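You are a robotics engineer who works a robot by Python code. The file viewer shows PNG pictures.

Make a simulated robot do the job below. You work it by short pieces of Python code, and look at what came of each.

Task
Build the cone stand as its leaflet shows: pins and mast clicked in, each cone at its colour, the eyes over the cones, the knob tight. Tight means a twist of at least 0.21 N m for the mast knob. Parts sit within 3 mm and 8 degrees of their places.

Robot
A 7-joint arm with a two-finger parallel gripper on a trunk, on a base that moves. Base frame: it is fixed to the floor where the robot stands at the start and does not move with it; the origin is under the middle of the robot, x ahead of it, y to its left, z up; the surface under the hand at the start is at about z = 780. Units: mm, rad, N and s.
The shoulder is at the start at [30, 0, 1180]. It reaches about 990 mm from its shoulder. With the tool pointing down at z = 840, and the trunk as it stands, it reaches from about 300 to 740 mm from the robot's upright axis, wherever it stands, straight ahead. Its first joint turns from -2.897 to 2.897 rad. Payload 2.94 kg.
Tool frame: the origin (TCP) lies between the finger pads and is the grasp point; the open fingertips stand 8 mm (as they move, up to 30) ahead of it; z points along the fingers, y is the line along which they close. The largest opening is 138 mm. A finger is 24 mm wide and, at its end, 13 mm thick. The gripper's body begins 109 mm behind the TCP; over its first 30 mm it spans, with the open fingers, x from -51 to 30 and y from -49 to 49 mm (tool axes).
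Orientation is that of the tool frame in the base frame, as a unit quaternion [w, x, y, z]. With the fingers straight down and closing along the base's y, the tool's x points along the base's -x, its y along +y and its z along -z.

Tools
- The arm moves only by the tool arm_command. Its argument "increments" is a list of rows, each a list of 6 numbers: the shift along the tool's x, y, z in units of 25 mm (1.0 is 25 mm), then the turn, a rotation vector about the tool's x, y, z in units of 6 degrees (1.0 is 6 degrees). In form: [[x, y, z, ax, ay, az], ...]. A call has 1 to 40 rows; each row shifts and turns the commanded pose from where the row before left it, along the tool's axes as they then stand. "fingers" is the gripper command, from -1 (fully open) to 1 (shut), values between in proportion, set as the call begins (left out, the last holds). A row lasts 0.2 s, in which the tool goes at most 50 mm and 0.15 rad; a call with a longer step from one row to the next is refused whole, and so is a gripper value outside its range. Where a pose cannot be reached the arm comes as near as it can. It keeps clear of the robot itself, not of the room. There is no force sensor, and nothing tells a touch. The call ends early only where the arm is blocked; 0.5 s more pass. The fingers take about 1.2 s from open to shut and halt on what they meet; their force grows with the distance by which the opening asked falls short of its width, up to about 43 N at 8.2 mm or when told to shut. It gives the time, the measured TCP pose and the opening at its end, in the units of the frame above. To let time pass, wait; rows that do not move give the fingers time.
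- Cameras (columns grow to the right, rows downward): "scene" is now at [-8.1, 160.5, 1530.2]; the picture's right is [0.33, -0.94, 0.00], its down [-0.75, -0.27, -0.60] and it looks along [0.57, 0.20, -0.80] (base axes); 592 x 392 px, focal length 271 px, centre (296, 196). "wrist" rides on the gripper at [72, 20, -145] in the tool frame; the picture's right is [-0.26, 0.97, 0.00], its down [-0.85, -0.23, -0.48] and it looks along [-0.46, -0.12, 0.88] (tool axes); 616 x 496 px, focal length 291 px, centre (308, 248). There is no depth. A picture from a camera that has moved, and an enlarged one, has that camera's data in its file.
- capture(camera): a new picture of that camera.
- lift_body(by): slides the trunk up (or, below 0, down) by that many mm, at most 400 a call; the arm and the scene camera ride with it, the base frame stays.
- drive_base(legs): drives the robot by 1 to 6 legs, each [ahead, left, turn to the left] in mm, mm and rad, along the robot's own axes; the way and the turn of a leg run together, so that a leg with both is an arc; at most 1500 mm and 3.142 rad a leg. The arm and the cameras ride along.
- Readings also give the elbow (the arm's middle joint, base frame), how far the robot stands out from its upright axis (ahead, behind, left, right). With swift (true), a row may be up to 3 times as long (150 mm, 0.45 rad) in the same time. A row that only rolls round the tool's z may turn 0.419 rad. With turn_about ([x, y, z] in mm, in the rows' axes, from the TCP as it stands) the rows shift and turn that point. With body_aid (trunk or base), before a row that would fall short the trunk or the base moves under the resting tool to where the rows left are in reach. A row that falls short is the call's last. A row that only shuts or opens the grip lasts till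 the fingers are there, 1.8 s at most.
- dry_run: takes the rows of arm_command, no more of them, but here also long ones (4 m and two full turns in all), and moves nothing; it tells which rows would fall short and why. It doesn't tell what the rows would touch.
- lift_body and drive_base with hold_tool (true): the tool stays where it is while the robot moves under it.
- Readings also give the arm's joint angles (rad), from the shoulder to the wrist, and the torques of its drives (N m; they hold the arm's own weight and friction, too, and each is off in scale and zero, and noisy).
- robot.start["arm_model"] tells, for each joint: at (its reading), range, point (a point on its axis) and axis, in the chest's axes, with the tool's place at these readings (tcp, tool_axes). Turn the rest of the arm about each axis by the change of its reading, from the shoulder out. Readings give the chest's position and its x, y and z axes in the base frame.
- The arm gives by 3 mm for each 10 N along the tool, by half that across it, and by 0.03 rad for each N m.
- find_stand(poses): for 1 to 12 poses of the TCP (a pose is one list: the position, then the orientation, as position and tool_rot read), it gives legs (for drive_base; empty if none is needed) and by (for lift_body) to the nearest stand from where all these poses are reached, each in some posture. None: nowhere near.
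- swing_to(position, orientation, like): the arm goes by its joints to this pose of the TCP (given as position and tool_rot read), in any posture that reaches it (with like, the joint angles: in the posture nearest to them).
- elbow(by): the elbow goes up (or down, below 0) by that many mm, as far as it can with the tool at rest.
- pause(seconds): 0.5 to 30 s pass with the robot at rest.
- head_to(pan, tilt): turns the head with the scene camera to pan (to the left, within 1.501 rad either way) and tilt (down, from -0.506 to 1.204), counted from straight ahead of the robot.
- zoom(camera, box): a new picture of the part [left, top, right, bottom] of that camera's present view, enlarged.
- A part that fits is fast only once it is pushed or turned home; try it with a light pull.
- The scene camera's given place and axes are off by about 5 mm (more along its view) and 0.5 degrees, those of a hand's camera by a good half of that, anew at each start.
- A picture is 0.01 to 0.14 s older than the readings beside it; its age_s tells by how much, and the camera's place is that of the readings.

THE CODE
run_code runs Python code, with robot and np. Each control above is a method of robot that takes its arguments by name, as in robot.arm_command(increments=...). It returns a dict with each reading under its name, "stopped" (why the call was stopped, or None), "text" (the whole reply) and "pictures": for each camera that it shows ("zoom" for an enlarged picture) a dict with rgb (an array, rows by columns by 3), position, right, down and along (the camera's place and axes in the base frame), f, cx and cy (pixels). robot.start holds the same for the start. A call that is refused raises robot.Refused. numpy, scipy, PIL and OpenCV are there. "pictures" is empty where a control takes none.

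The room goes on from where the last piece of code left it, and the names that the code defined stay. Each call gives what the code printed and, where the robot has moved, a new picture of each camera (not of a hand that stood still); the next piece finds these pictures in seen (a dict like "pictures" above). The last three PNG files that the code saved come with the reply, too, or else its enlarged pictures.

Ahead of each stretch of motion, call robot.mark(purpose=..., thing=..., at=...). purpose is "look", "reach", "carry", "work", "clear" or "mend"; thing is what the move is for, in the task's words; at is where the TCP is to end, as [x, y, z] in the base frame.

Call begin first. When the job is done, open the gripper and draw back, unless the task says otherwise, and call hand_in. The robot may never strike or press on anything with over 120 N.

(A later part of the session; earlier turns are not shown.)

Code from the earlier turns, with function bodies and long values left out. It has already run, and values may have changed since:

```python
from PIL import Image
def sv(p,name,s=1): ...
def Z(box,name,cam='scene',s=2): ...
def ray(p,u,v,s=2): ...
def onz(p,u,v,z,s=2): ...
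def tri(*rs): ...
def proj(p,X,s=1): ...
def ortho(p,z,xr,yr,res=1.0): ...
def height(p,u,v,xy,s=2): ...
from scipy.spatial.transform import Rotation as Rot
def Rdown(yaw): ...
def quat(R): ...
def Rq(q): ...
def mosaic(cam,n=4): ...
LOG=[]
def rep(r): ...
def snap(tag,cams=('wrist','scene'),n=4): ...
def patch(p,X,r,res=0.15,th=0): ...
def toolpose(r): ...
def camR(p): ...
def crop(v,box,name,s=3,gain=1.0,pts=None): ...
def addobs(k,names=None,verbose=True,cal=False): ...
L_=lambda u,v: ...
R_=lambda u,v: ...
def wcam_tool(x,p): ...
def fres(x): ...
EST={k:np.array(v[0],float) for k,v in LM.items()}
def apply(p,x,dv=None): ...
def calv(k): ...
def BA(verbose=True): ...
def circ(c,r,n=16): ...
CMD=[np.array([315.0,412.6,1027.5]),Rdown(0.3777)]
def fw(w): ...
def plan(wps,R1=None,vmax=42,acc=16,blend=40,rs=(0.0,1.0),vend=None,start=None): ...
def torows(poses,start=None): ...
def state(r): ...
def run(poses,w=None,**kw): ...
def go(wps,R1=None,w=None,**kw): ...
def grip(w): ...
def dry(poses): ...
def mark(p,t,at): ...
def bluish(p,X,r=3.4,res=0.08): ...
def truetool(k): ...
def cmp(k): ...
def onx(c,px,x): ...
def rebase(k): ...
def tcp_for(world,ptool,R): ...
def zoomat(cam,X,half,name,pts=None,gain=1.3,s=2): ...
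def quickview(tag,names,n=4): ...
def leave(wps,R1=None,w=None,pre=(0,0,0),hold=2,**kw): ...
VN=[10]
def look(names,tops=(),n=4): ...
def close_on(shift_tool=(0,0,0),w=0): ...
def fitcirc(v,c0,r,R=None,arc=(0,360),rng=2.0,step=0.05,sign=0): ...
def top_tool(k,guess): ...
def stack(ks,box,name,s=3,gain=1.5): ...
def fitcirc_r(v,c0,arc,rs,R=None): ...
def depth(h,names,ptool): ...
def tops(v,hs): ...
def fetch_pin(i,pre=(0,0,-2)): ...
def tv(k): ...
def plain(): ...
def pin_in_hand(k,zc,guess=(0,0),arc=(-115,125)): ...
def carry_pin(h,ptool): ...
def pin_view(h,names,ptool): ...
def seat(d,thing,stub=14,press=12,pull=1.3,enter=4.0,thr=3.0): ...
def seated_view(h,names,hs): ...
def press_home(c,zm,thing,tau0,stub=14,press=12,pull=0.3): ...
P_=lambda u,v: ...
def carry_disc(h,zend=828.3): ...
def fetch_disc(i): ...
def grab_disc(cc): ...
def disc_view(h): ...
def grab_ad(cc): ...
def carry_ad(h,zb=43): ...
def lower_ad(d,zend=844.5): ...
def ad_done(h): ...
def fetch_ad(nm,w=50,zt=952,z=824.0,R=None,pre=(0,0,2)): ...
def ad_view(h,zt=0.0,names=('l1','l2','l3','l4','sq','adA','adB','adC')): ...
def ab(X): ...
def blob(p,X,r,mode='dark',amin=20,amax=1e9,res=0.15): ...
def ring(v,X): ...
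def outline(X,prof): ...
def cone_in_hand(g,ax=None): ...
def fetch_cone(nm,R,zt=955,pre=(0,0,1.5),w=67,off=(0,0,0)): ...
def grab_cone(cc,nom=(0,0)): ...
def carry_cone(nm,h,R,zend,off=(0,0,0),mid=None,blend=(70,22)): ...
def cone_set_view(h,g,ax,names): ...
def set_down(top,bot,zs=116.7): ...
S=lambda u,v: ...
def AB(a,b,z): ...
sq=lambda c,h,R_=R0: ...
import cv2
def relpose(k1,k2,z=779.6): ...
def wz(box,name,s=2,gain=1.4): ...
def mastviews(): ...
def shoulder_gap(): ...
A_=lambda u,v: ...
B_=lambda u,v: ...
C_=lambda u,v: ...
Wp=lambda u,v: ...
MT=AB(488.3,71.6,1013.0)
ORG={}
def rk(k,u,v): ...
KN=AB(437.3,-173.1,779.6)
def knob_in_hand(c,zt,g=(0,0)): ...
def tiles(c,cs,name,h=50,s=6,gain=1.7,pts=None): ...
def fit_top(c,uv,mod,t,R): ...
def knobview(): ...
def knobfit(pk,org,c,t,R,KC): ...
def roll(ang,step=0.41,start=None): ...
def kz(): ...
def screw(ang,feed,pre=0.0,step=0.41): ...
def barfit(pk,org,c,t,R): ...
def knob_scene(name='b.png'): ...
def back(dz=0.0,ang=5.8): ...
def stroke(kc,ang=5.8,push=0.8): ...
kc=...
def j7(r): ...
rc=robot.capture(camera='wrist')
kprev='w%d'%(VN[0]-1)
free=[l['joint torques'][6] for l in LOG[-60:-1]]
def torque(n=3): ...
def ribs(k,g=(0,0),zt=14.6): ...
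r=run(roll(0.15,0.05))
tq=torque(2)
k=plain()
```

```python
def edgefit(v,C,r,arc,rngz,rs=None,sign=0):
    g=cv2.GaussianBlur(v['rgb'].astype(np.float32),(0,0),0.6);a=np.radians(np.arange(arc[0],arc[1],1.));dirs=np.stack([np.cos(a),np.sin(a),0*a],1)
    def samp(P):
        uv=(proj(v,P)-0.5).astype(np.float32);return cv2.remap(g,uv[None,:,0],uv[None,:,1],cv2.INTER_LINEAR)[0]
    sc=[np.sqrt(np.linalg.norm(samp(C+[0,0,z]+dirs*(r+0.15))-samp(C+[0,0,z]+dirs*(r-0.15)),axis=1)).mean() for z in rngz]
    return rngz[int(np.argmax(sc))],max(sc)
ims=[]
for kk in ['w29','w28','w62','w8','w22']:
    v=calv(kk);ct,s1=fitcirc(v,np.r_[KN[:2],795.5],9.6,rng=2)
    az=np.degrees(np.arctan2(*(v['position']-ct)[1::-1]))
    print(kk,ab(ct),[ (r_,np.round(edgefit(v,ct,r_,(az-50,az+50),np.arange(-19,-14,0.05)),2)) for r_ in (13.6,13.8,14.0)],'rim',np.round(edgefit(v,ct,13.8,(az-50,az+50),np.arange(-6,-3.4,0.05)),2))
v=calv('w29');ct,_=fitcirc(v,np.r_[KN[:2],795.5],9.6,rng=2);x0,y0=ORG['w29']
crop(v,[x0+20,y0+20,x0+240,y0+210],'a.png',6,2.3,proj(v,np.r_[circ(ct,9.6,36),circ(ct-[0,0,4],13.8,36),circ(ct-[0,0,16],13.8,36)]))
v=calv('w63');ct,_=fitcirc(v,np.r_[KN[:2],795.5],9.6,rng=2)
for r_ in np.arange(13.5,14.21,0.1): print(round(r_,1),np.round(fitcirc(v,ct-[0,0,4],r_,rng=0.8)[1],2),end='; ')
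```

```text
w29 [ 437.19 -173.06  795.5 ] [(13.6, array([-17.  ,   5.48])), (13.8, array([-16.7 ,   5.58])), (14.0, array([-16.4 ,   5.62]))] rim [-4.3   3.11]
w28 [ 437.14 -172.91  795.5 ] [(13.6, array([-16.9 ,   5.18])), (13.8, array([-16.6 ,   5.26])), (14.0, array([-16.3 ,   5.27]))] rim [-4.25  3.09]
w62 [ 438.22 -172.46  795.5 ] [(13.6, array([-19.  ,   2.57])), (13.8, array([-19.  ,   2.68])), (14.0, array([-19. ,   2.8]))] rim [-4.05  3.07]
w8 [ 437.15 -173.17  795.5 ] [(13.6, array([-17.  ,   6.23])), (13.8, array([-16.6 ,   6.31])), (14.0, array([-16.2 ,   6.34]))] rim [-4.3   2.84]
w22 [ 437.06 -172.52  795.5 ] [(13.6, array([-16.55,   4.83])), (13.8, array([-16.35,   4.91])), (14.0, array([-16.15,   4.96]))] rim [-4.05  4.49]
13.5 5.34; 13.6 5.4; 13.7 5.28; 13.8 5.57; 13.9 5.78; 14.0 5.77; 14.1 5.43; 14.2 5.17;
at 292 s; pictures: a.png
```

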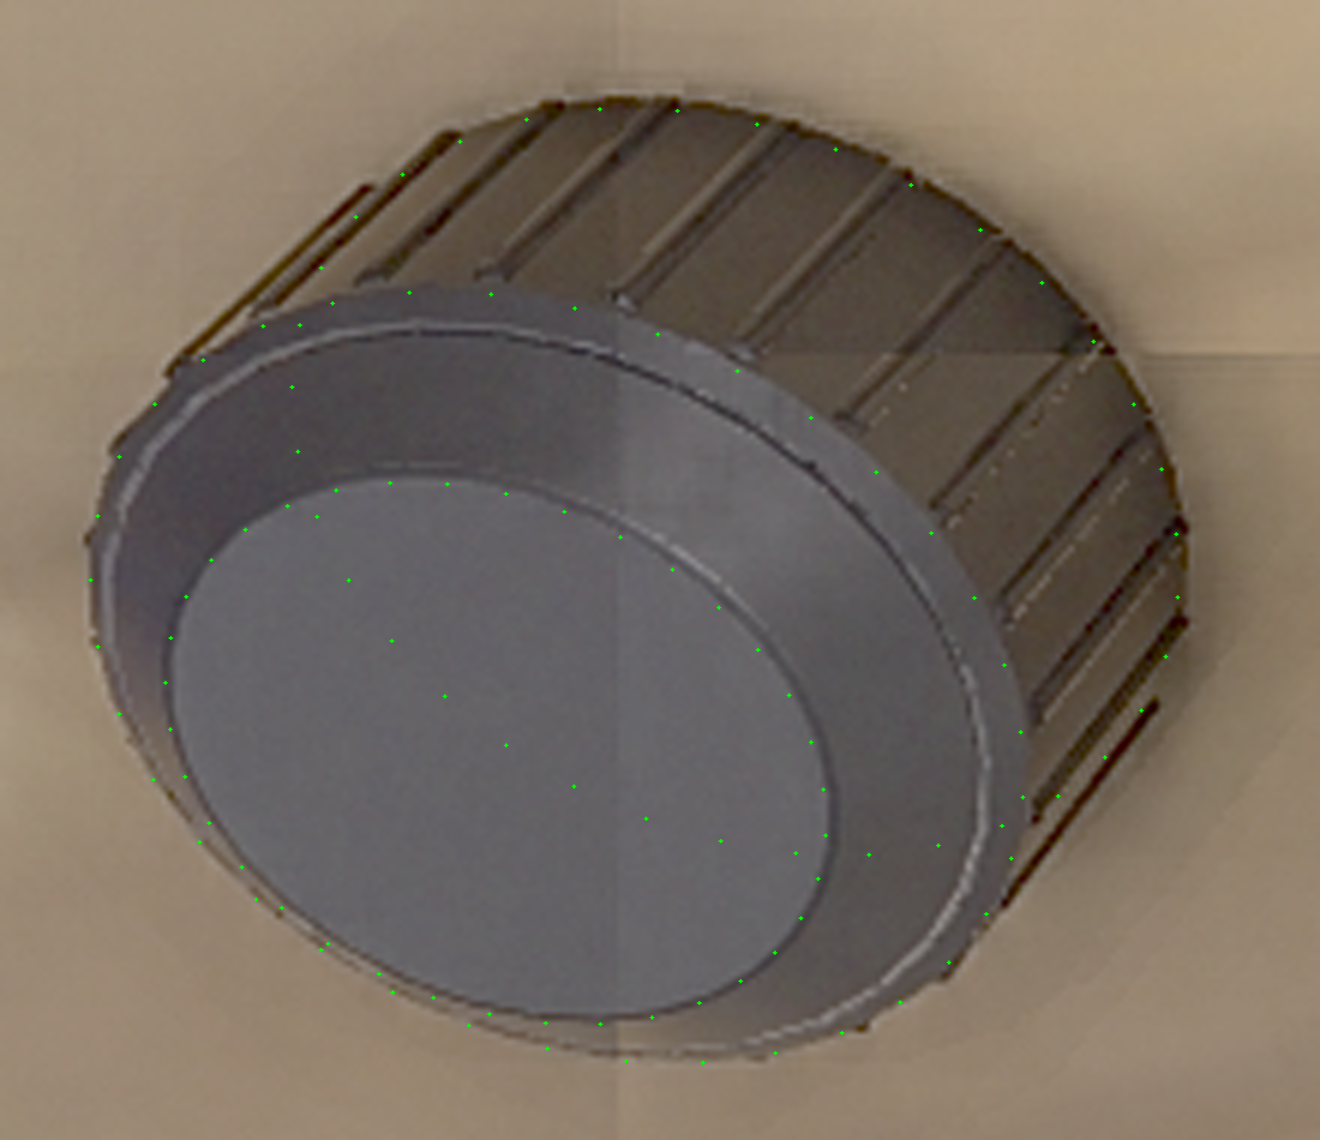

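```python
c0=CMD[0].copy();end=AB(455,55,1165)
mark('clear','mast knob',end)
r=leave([np.r_[c0[:2],1110],end],None,w=80,pre=(0,0,-0.5),hold=3,blend=25)
h=knob_scene('b.png')
zc=zoomat('scene',AB(450,70,930),62,'c.png')
k=plain();t,R=cmp(k);v=calv(k)
crop(v,[300,0,2100,1500],'a.png',0.75,1.5)
```

```text
t 295.9 pos [ 401.1  218.7 1164.7] err [-1.82  0.29 -0.3 ] rot err mrad [ 3.66 -1.62 -2.24] grip 80.1 stop None
   q [-0.358, -0.059, -0.318, 2.028, -0.016, 1.169, 1.257] tau [0.8, -8.04, 0.17, -7.4, -0.11, -0.01, 0.0] chest [52.4, 69.0, 1179.0]
flange da -0.07 knob top (np.float32(3.2032006), np.float64(25.250000000000046), 0.2)
w99 true [ 401.09  219.86 1162.9 ] true-read [-0.01  1.16 -1.8 ] [1.83 2.43 3.91] ('true-cmd', array([-1.84,  1.45, -2.1 ]), array([5.49, 0.83, 1.67]))
at 296 s; pictures: scene, wrist, b.png, c.png, a.png
```

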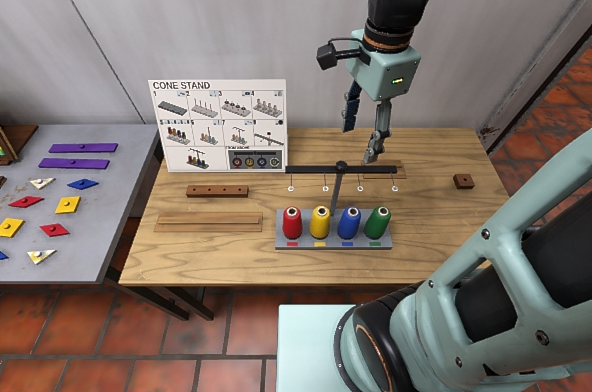

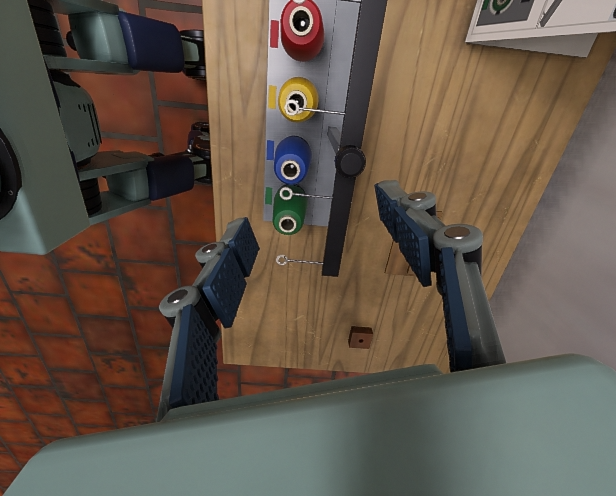

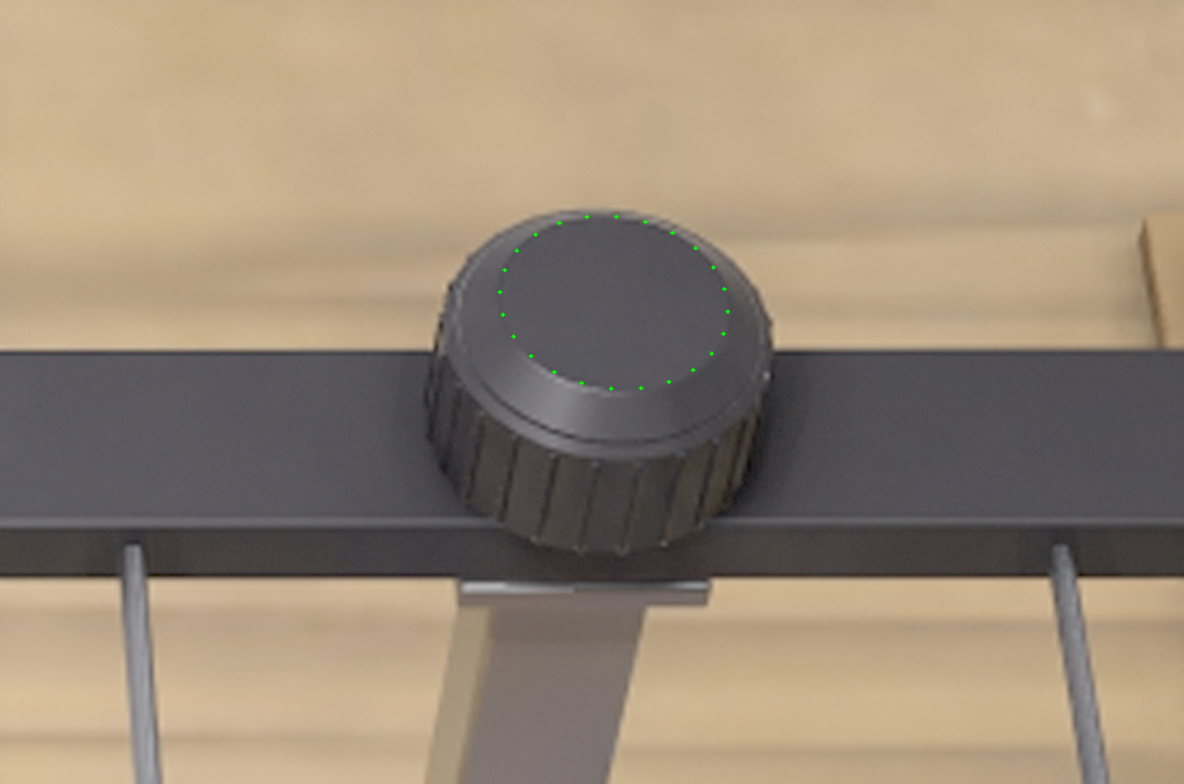

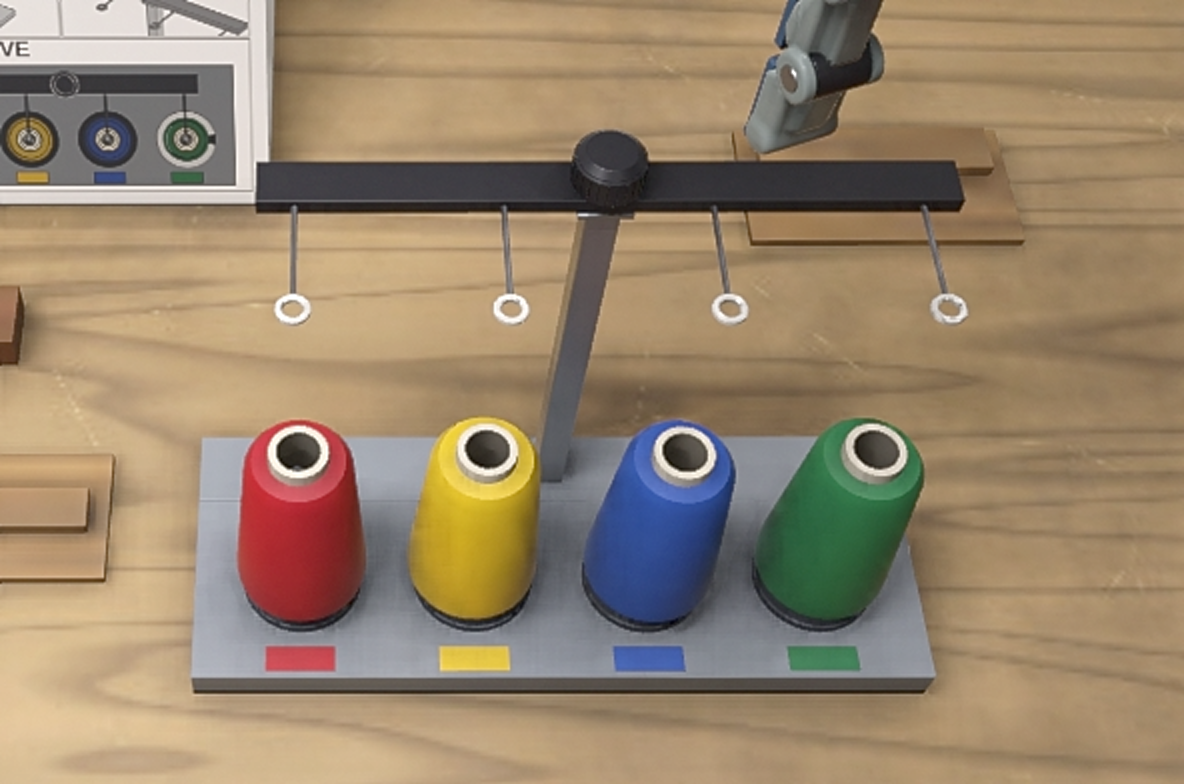

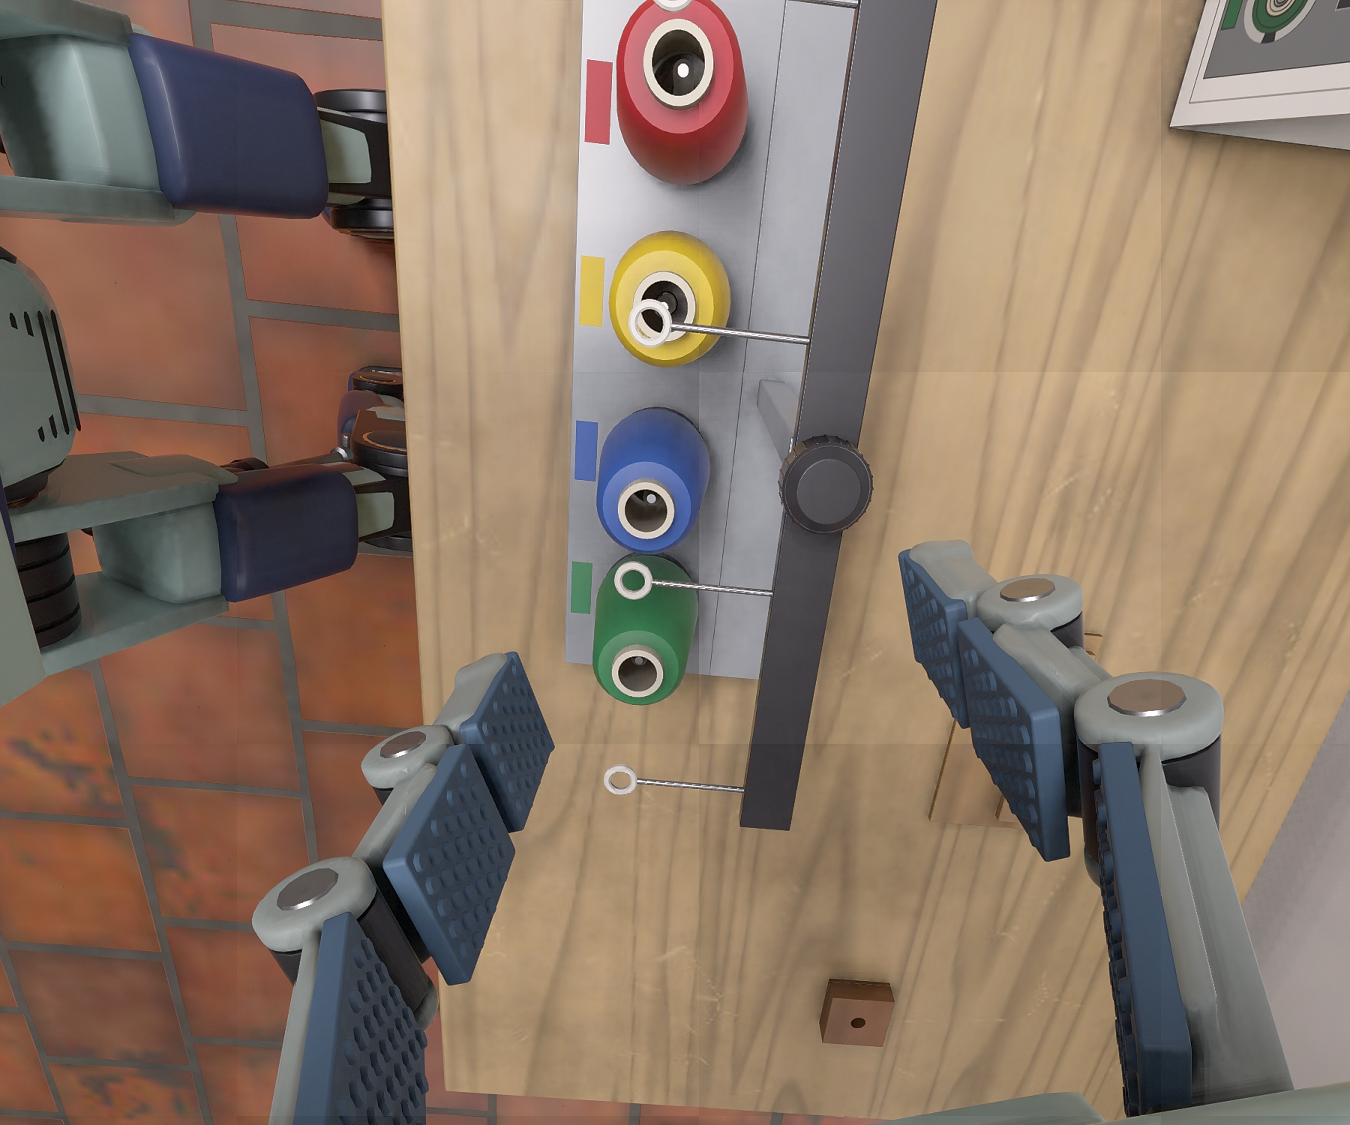

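```python
def avgzoom(cam,X,half,n=6):
    zs_=[zoomat(cam,X,half,'t.png') for _ in range(n)];z=dict(zs_[0]);z['rgb']=np.uint8(np.mean([q['rgb'].astype(float) for q in zs_],0));return z
z=avgzoom('scene',MT+[0,0,12],12)
g=z['rgb'].astype(float).mean(2)
def edges(u0,u1,v0,v1,thr=2.0):
    p=g[:,u0:u1].mean(1);d=np.abs(np.gradient(p));out=[]
    for i in range(v0,v1):
        if d[i]>thr and d[i]>=d[i-1] and d[i]>d[i+1]:
            vv=i+0.5+0.5*(d[i-1]-d[i+1])/(d[i-1]-2*d[i]+d[i+1]);out.append((round(vv,2),round(float(np.gradient(p)[i]),1)))
    return out
print(z['f'],proj(z,MT+AB(0,0,8)))
print('bar left',edges(100,160,100,380));print('bar right',edges(430,490,100,380));print('flange',edges(235,250,200,380));print('centre',edges(290,305,20,380,1.0))
for nm,X in {'bar far top':AB(9.9,0,7.9),'bar near top':AB(-9.85,0,7.85),'bar near bottom':AB(-9.9,0,0.1),'flange near top':AB(-10.9,0,-0.1),'knob bottom 8':AB(-14,0,8),'knob bottom 9':AB(-14,0,9),'knob rim far 8':AB(14,0,20),'knob rim far 9':AB(14,0,21),'knob top near 8':AB(-9.6,0,24),'knob top near 9':AB(-9.6,0,25)}.items(): print(nm,proj(z,MT+X))
crop(z,[180,70,420,340],'a.png',5,2.2)
```

```text
4340.7 [294.21 218.9 ]
bar left [(np.float64(167.43), 5.4), (np.float64(170.99), -27.5), (np.float64(268.92), 12.6), (np.float64(272.37), -18.3), (np.float64(303.68), 33.7), (np.float64(307.44), -5.5), (np.float64(318.76), -2.4)]
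bar right [(np.float64(110.76), 2.2), (np.float64(167.38), 7.6), (np.float64(170.82), -36.2), (np.float64(268.81), 6.2), (np.float64(272.31), -10.8), (np.float64(303.54), 29.8), (np.float64(307.46), -4.4), (np.float64(323.79), -3.6), (np.float64(327.0), -3.6)]
flange [(np.float64(211.6), -3.0), (np.float64(215.0), -2.6), (np.float64(269.08), 5.2), (np.float64(272.52), -5.3), (np.float64(306.28), 48.7), (np.float64(309.69), -44.1), (np.float64(312.47), 7.9), (np.float64(316.47), 2.4)]
centre [(np.float64(87.52), 3.2), (np.float64(90.63), -18.5), (np.float64(96.05), -16.1), (np.float64(99.44), 3.1), (np.float64(193.71), 8.2), (np.float64(197.67), -7.1), (np.float64(221.72), -5.4), (np.float64(226.82), 5.1), (np.float64(233.07), -4.9), (np.float64(284.56), 1.1), (np.float64(288.07), -3.7), (np.float64(303.38), -3.0), (np.float64(307.02), 9.4), (np.float64(310.0), 3.2), (np.float64(313.45), 2.0), (np.float64(316.43), 2.6), (np.float64(320.21), -3.7), (np.float64(336.19), 1.5)]
bar far top [288.23 169.23]
bar near top [300.03 270.22]
bar near bottom [293.17 302.79]
flange near top [293.59 308.79]
knob bottom 8 [302.71 291.2 ]
knob bottom 9 [303.61 287.  ]
knob rim far 8 [296.42  96.17]
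knob rim far 9 [297.31  91.75]
knob top near 8 [314.68 199.48]
knob top near 9 [315.62 195.09]
at 296 s; pictures: t.png, a.png
```

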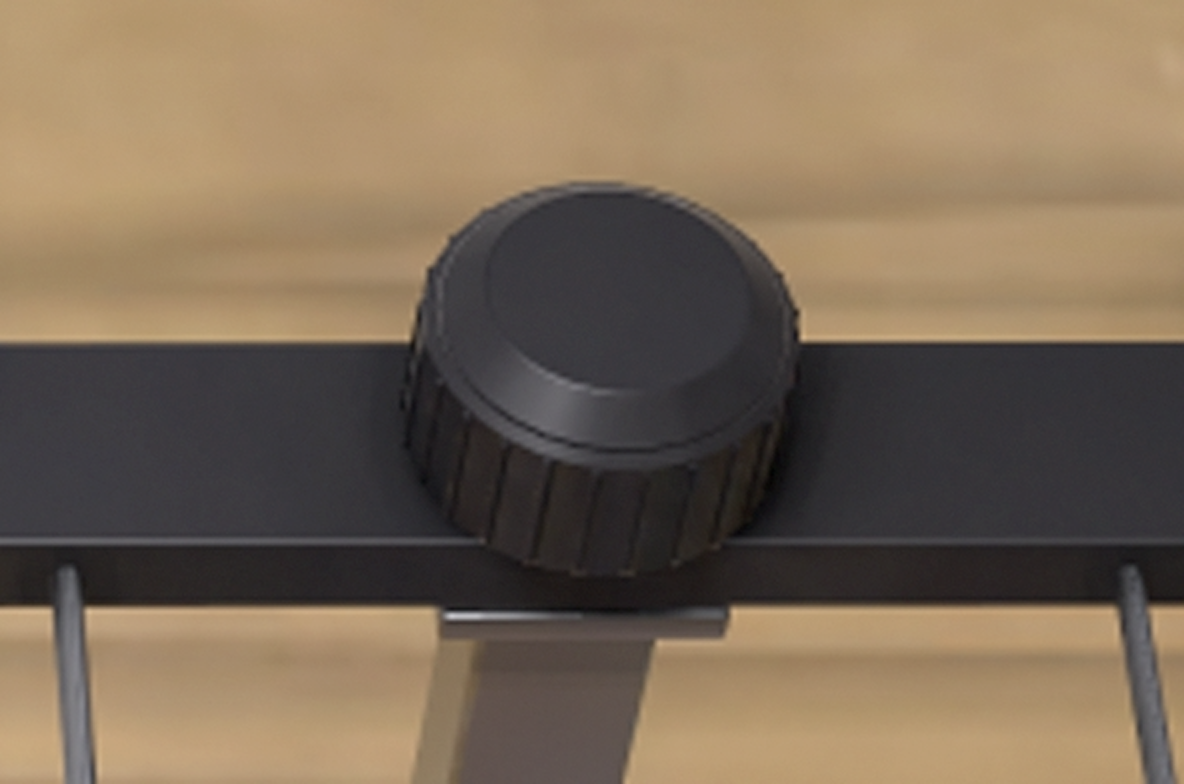

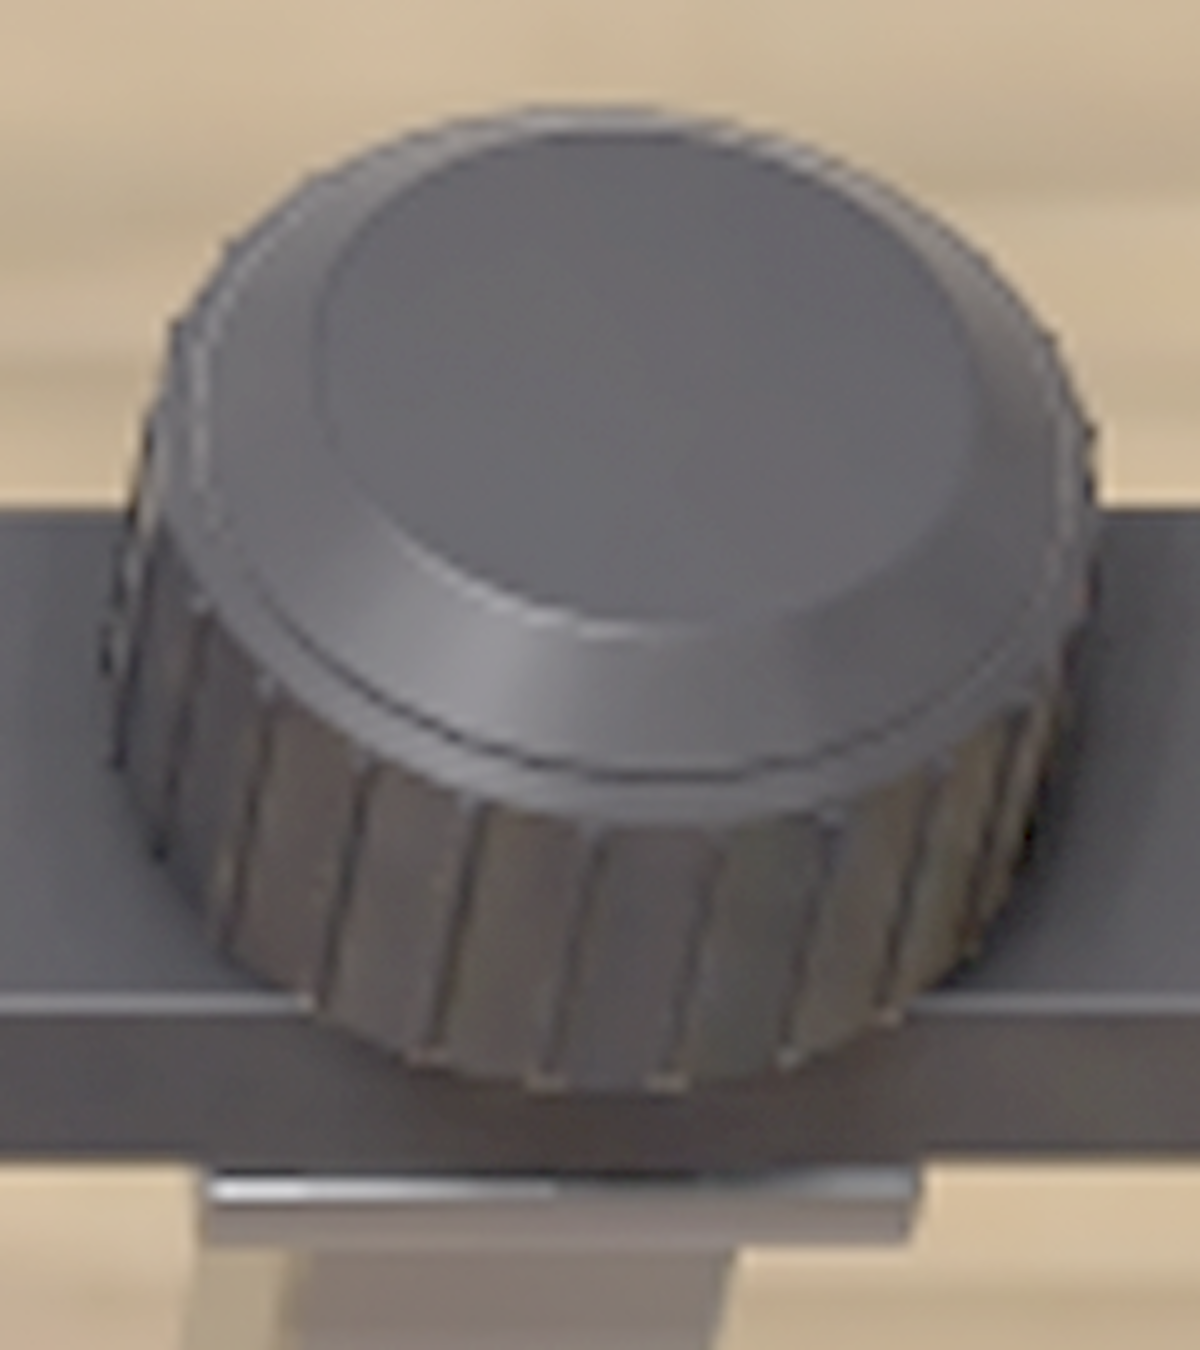

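```python
Z([226,146,288,176],'a.png');Z([146,76,292,176],'c.png')
v,t,R=look(['l1','l2','l3','l4'])
for i,h in enumerate(['h1','h2','h3','h4']):
    cc,sc=fitcirc(v,EST[h]+[0,0,116.6],9.5,rng=4,sign=1)
    zq=zoomat('scene',EST[h]+[0,0,116],12,'t.png');c2,s2=fitcirc(zq,EST[h]+[0,0,116.6],9.5,rng=4,sign=1)
    ze=zoomat('scene',EST[h]+[0,0,219.5],12,'t.png');e2,s3=fitcirc(ze,EST[h]+[0,0,219.5],5.3,rng=4,sign=0)
    pe=proj(ze,EST[h]+[0,0,219.5]);m=ze['rgb'].min(2)>190;yy,xx=np.nonzero(m);kk=np.hypot(xx-pe[0],yy-pe[1])<55
    E=onz(ze,xx[kk].mean()+0.5,yy[kk].mean()+0.5,1017,1)
    print(h,'cone top wrist',ab(cc-EST[h])[:2],round(float(sc),2),'scene',ab(c2-EST[h])[:2],'eye',ab(E-EST[h])[:2])
shoulder_gap()
import os
os.remove('t.png')
Z([226,146,288,176],'a.png');Z([146,76,292,176],'c.png');None
```

```text
w100 ['l1', 'l2', 'l3', 'l4']
w100 true [ 401.64  219.59 1162.91] true-read [ 0.54  0.89 -1.79] [1.68 2.17 3.9 ] ('true-cmd', array([-1.28,  1.18, -2.09]), array([5.34, 0.56, 1.66]))
h1 cone top wrist [-0.43 -0.19] 1.0 scene [ 0.53 -0.46] eye [0.28 0.13]
h2 cone top wrist [0.71 0.9 ] 0.82 scene [1.58 0.65] eye [ 0.24 -0.04]
h3 cone top wrist [-0.91 -1.13] 1.0 scene [-0.09 -1.4 ] eye [ 0.24 -0.07]
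h4 cone top wrist [ 0.49 -0.86] 1.0 scene [ 1.23 -1.15] eye [-0.61 -0.21]
groove 294.7481426448737 shoulder 248.4124513618677 dist 10.217237147250046
at 296 s; pictures: b.png, a.png, c.png
```

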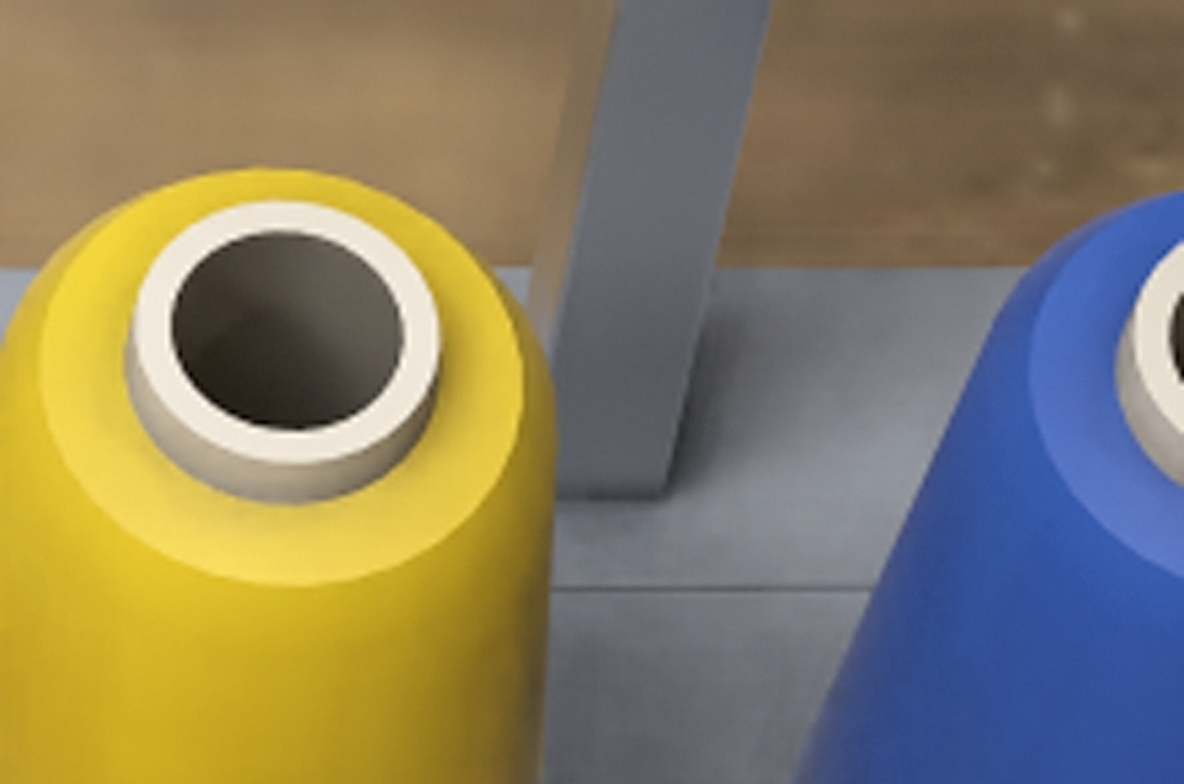

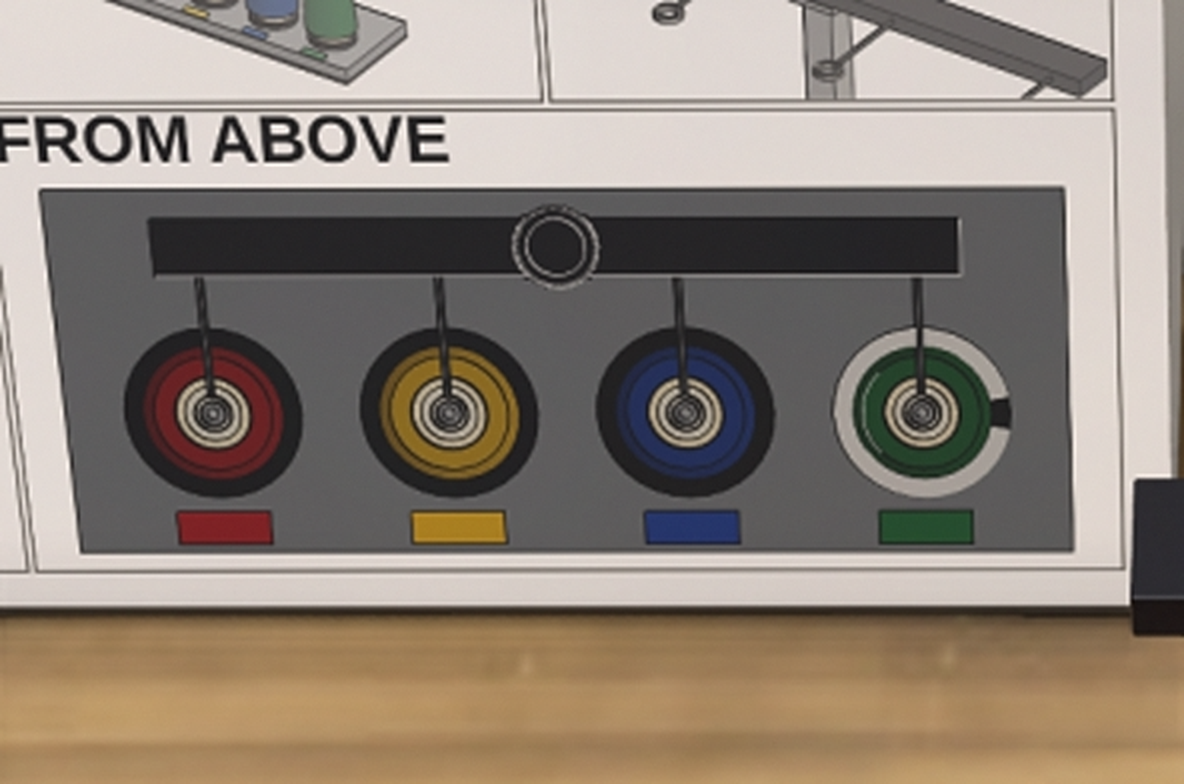

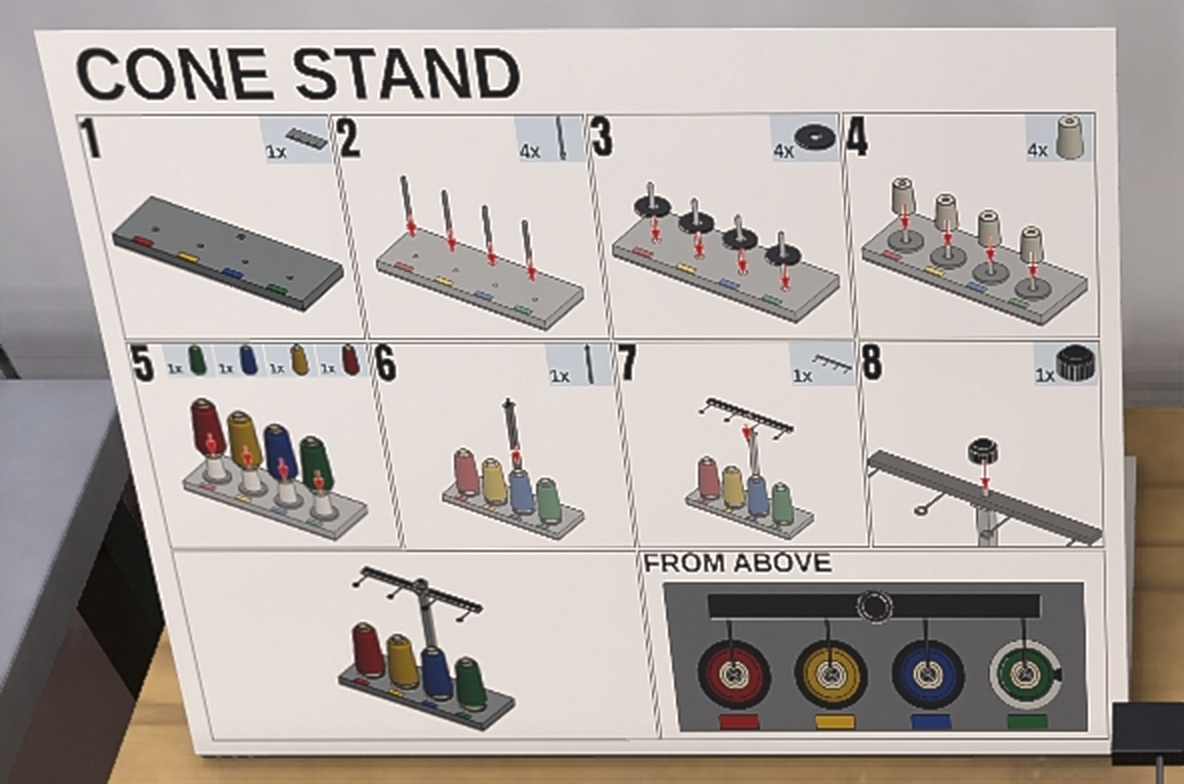

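```python
ims=[]
KS=['w81','w91','w92','w93','w97','w100']
for kk in KS:
    v=calv(kk);q=proj(v,EST['sq']).astype(int);print(kk,ab(v['position']-EST['sq']))
    crop(v,[q[0]-70,q[1]-70,q[0]+70,q[1]+70],'t.png',3.4,1.3);ims.append(np.array(Image.open('t.png')))
Image.fromarray(np.concatenate([np.concatenate(ims[:3],1),np.concatenate(ims[3:],1)],0)).save('a.png')
z=avgzoom('scene',EST['sq']+[0,0,3],12,8);g=z['rgb'].astype(float).mean(2)
crop(z,[250,130,370,290],'b.png',8,1.0)
print(np.round(g[205:290,290:315].mean(1),0))
for nm,X in {'foot near':AB(-7,-3,0),'groove':AB(-16,-3,0),'back':AB(20,-30,0),'foot near 1':AB(-7,-3,1)}.items(): print(nm,proj(z,EST['sq']+X))
os.remove('t.png')
```

```text
w81 [-15.17 -68.47 388.46]
w91 [ 69.35 -15.76 403.15]
w92 [-71.05 -12.25 403.15]
w93 [ 68.59  20.44 402.63]
w97 [-22.52  70.18 398.45]
w100 [-44.75  56.04 509.23]
[70. 71. 71. 70. 70. 70. 71. 71. 71. 71. 71. 70. 70. 69. 69. 68. 68. 66. 65. 63. 61. 59. 57. 54. 52. 50. 48. 46. 49. 55. 62. 68. 70. 71. 74. 76. 79. 81. 82.
 83. 84. 85. 85. 85. 86. 86. 87. 88. 89. 90. 91. 92. 94. 94. 95. 96. 96. 96. 95. 94. 94. 95. 96. 96. 96. 96. 96. 97. 97. 99. 98. 90. 77. 68. 71. 82. 90. 91.
 89. 89. 90. 90. 90. 90. 89.]
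foot near [318.43 237.73]
groove [321.87 278.58]
back [445.65 118.  ]
foot near 1 [318.99 235.17]
at 296 s; pictures: a.png, b.png
```

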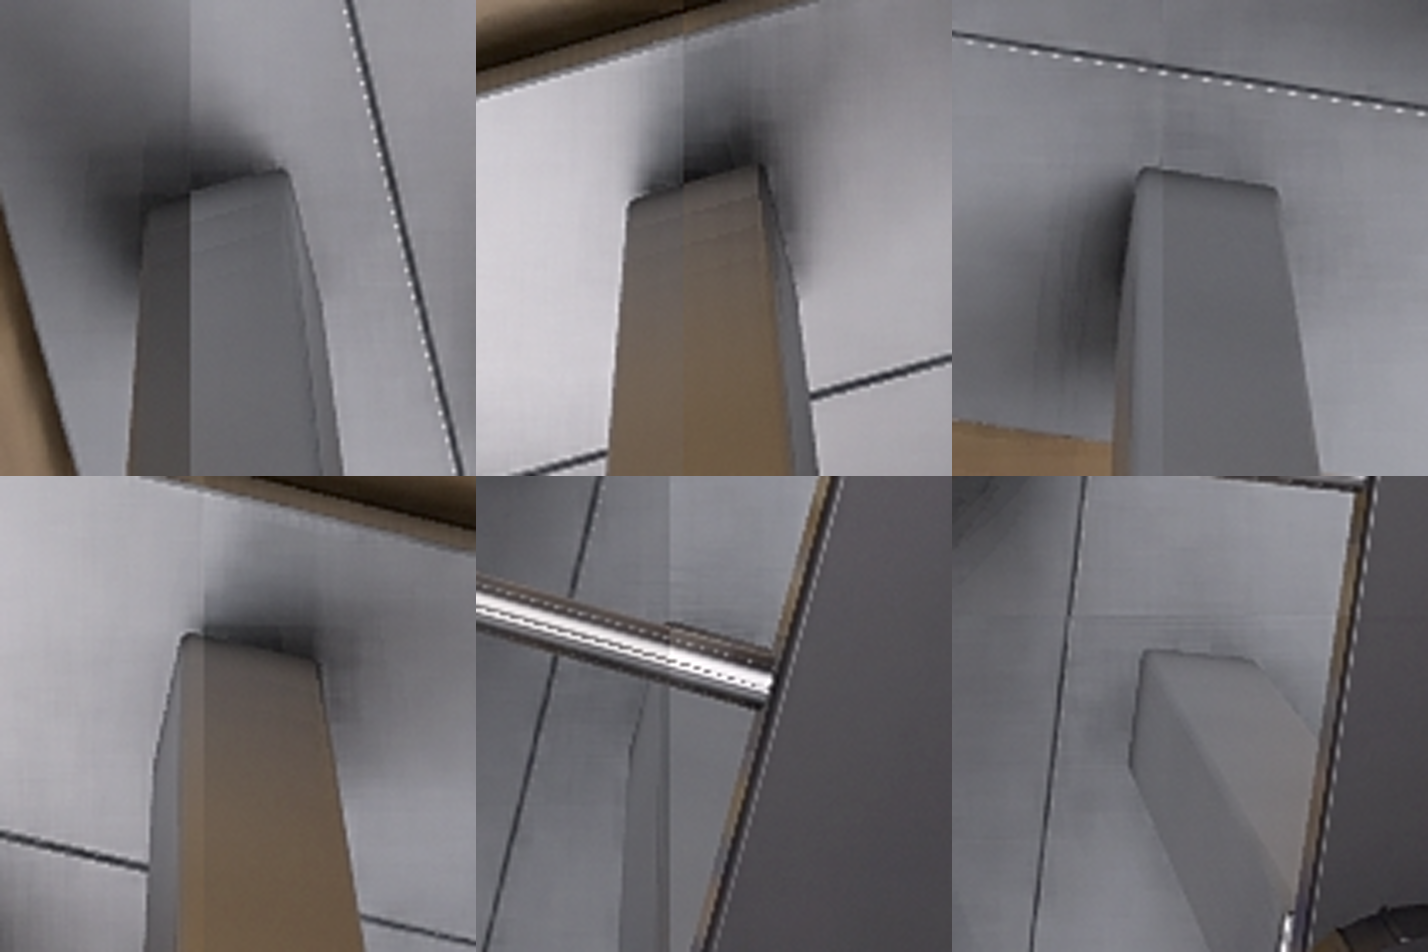

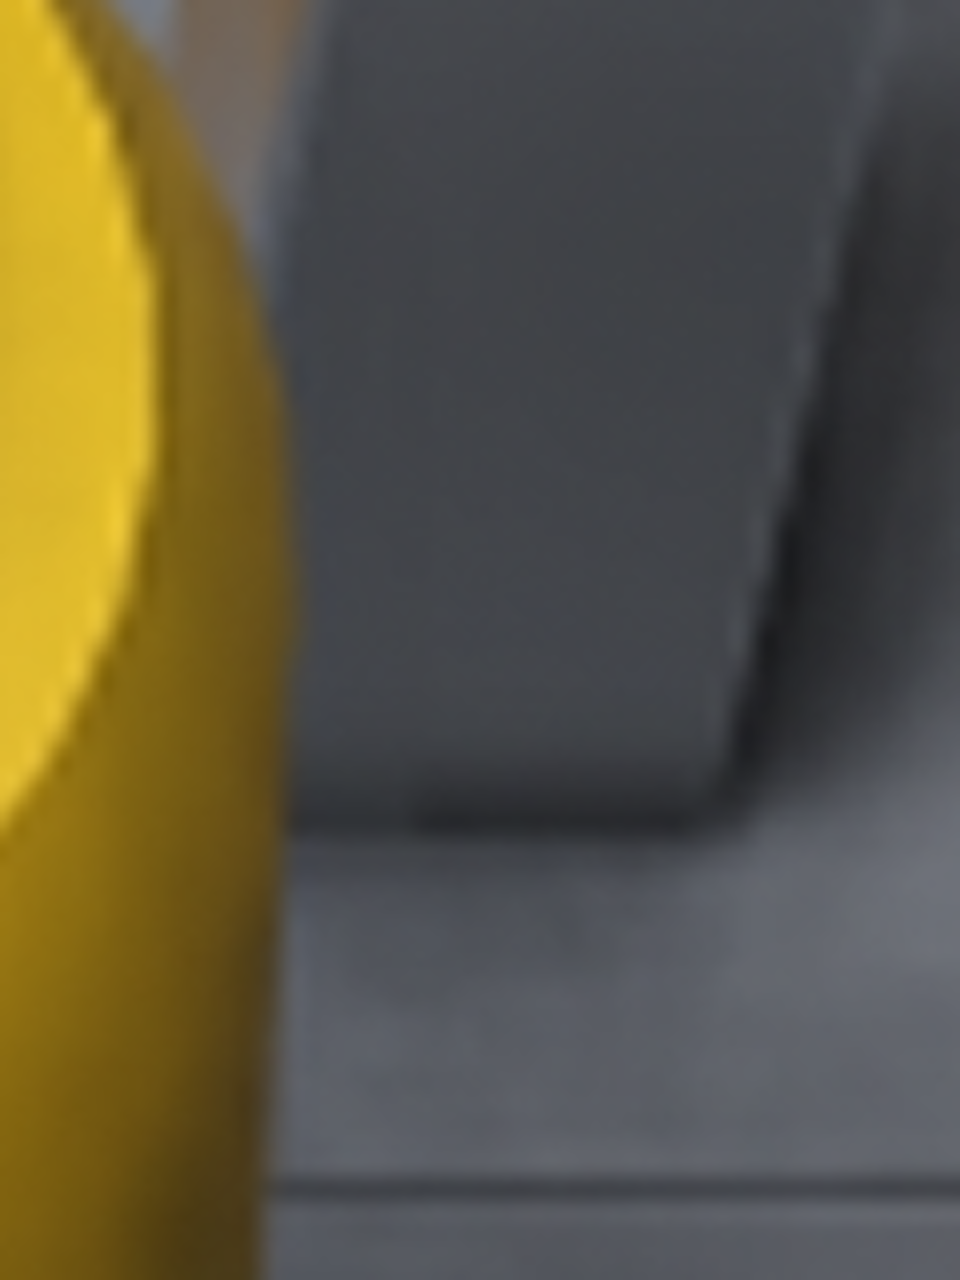

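Request:
hand_in()

```text
Handed in.
```

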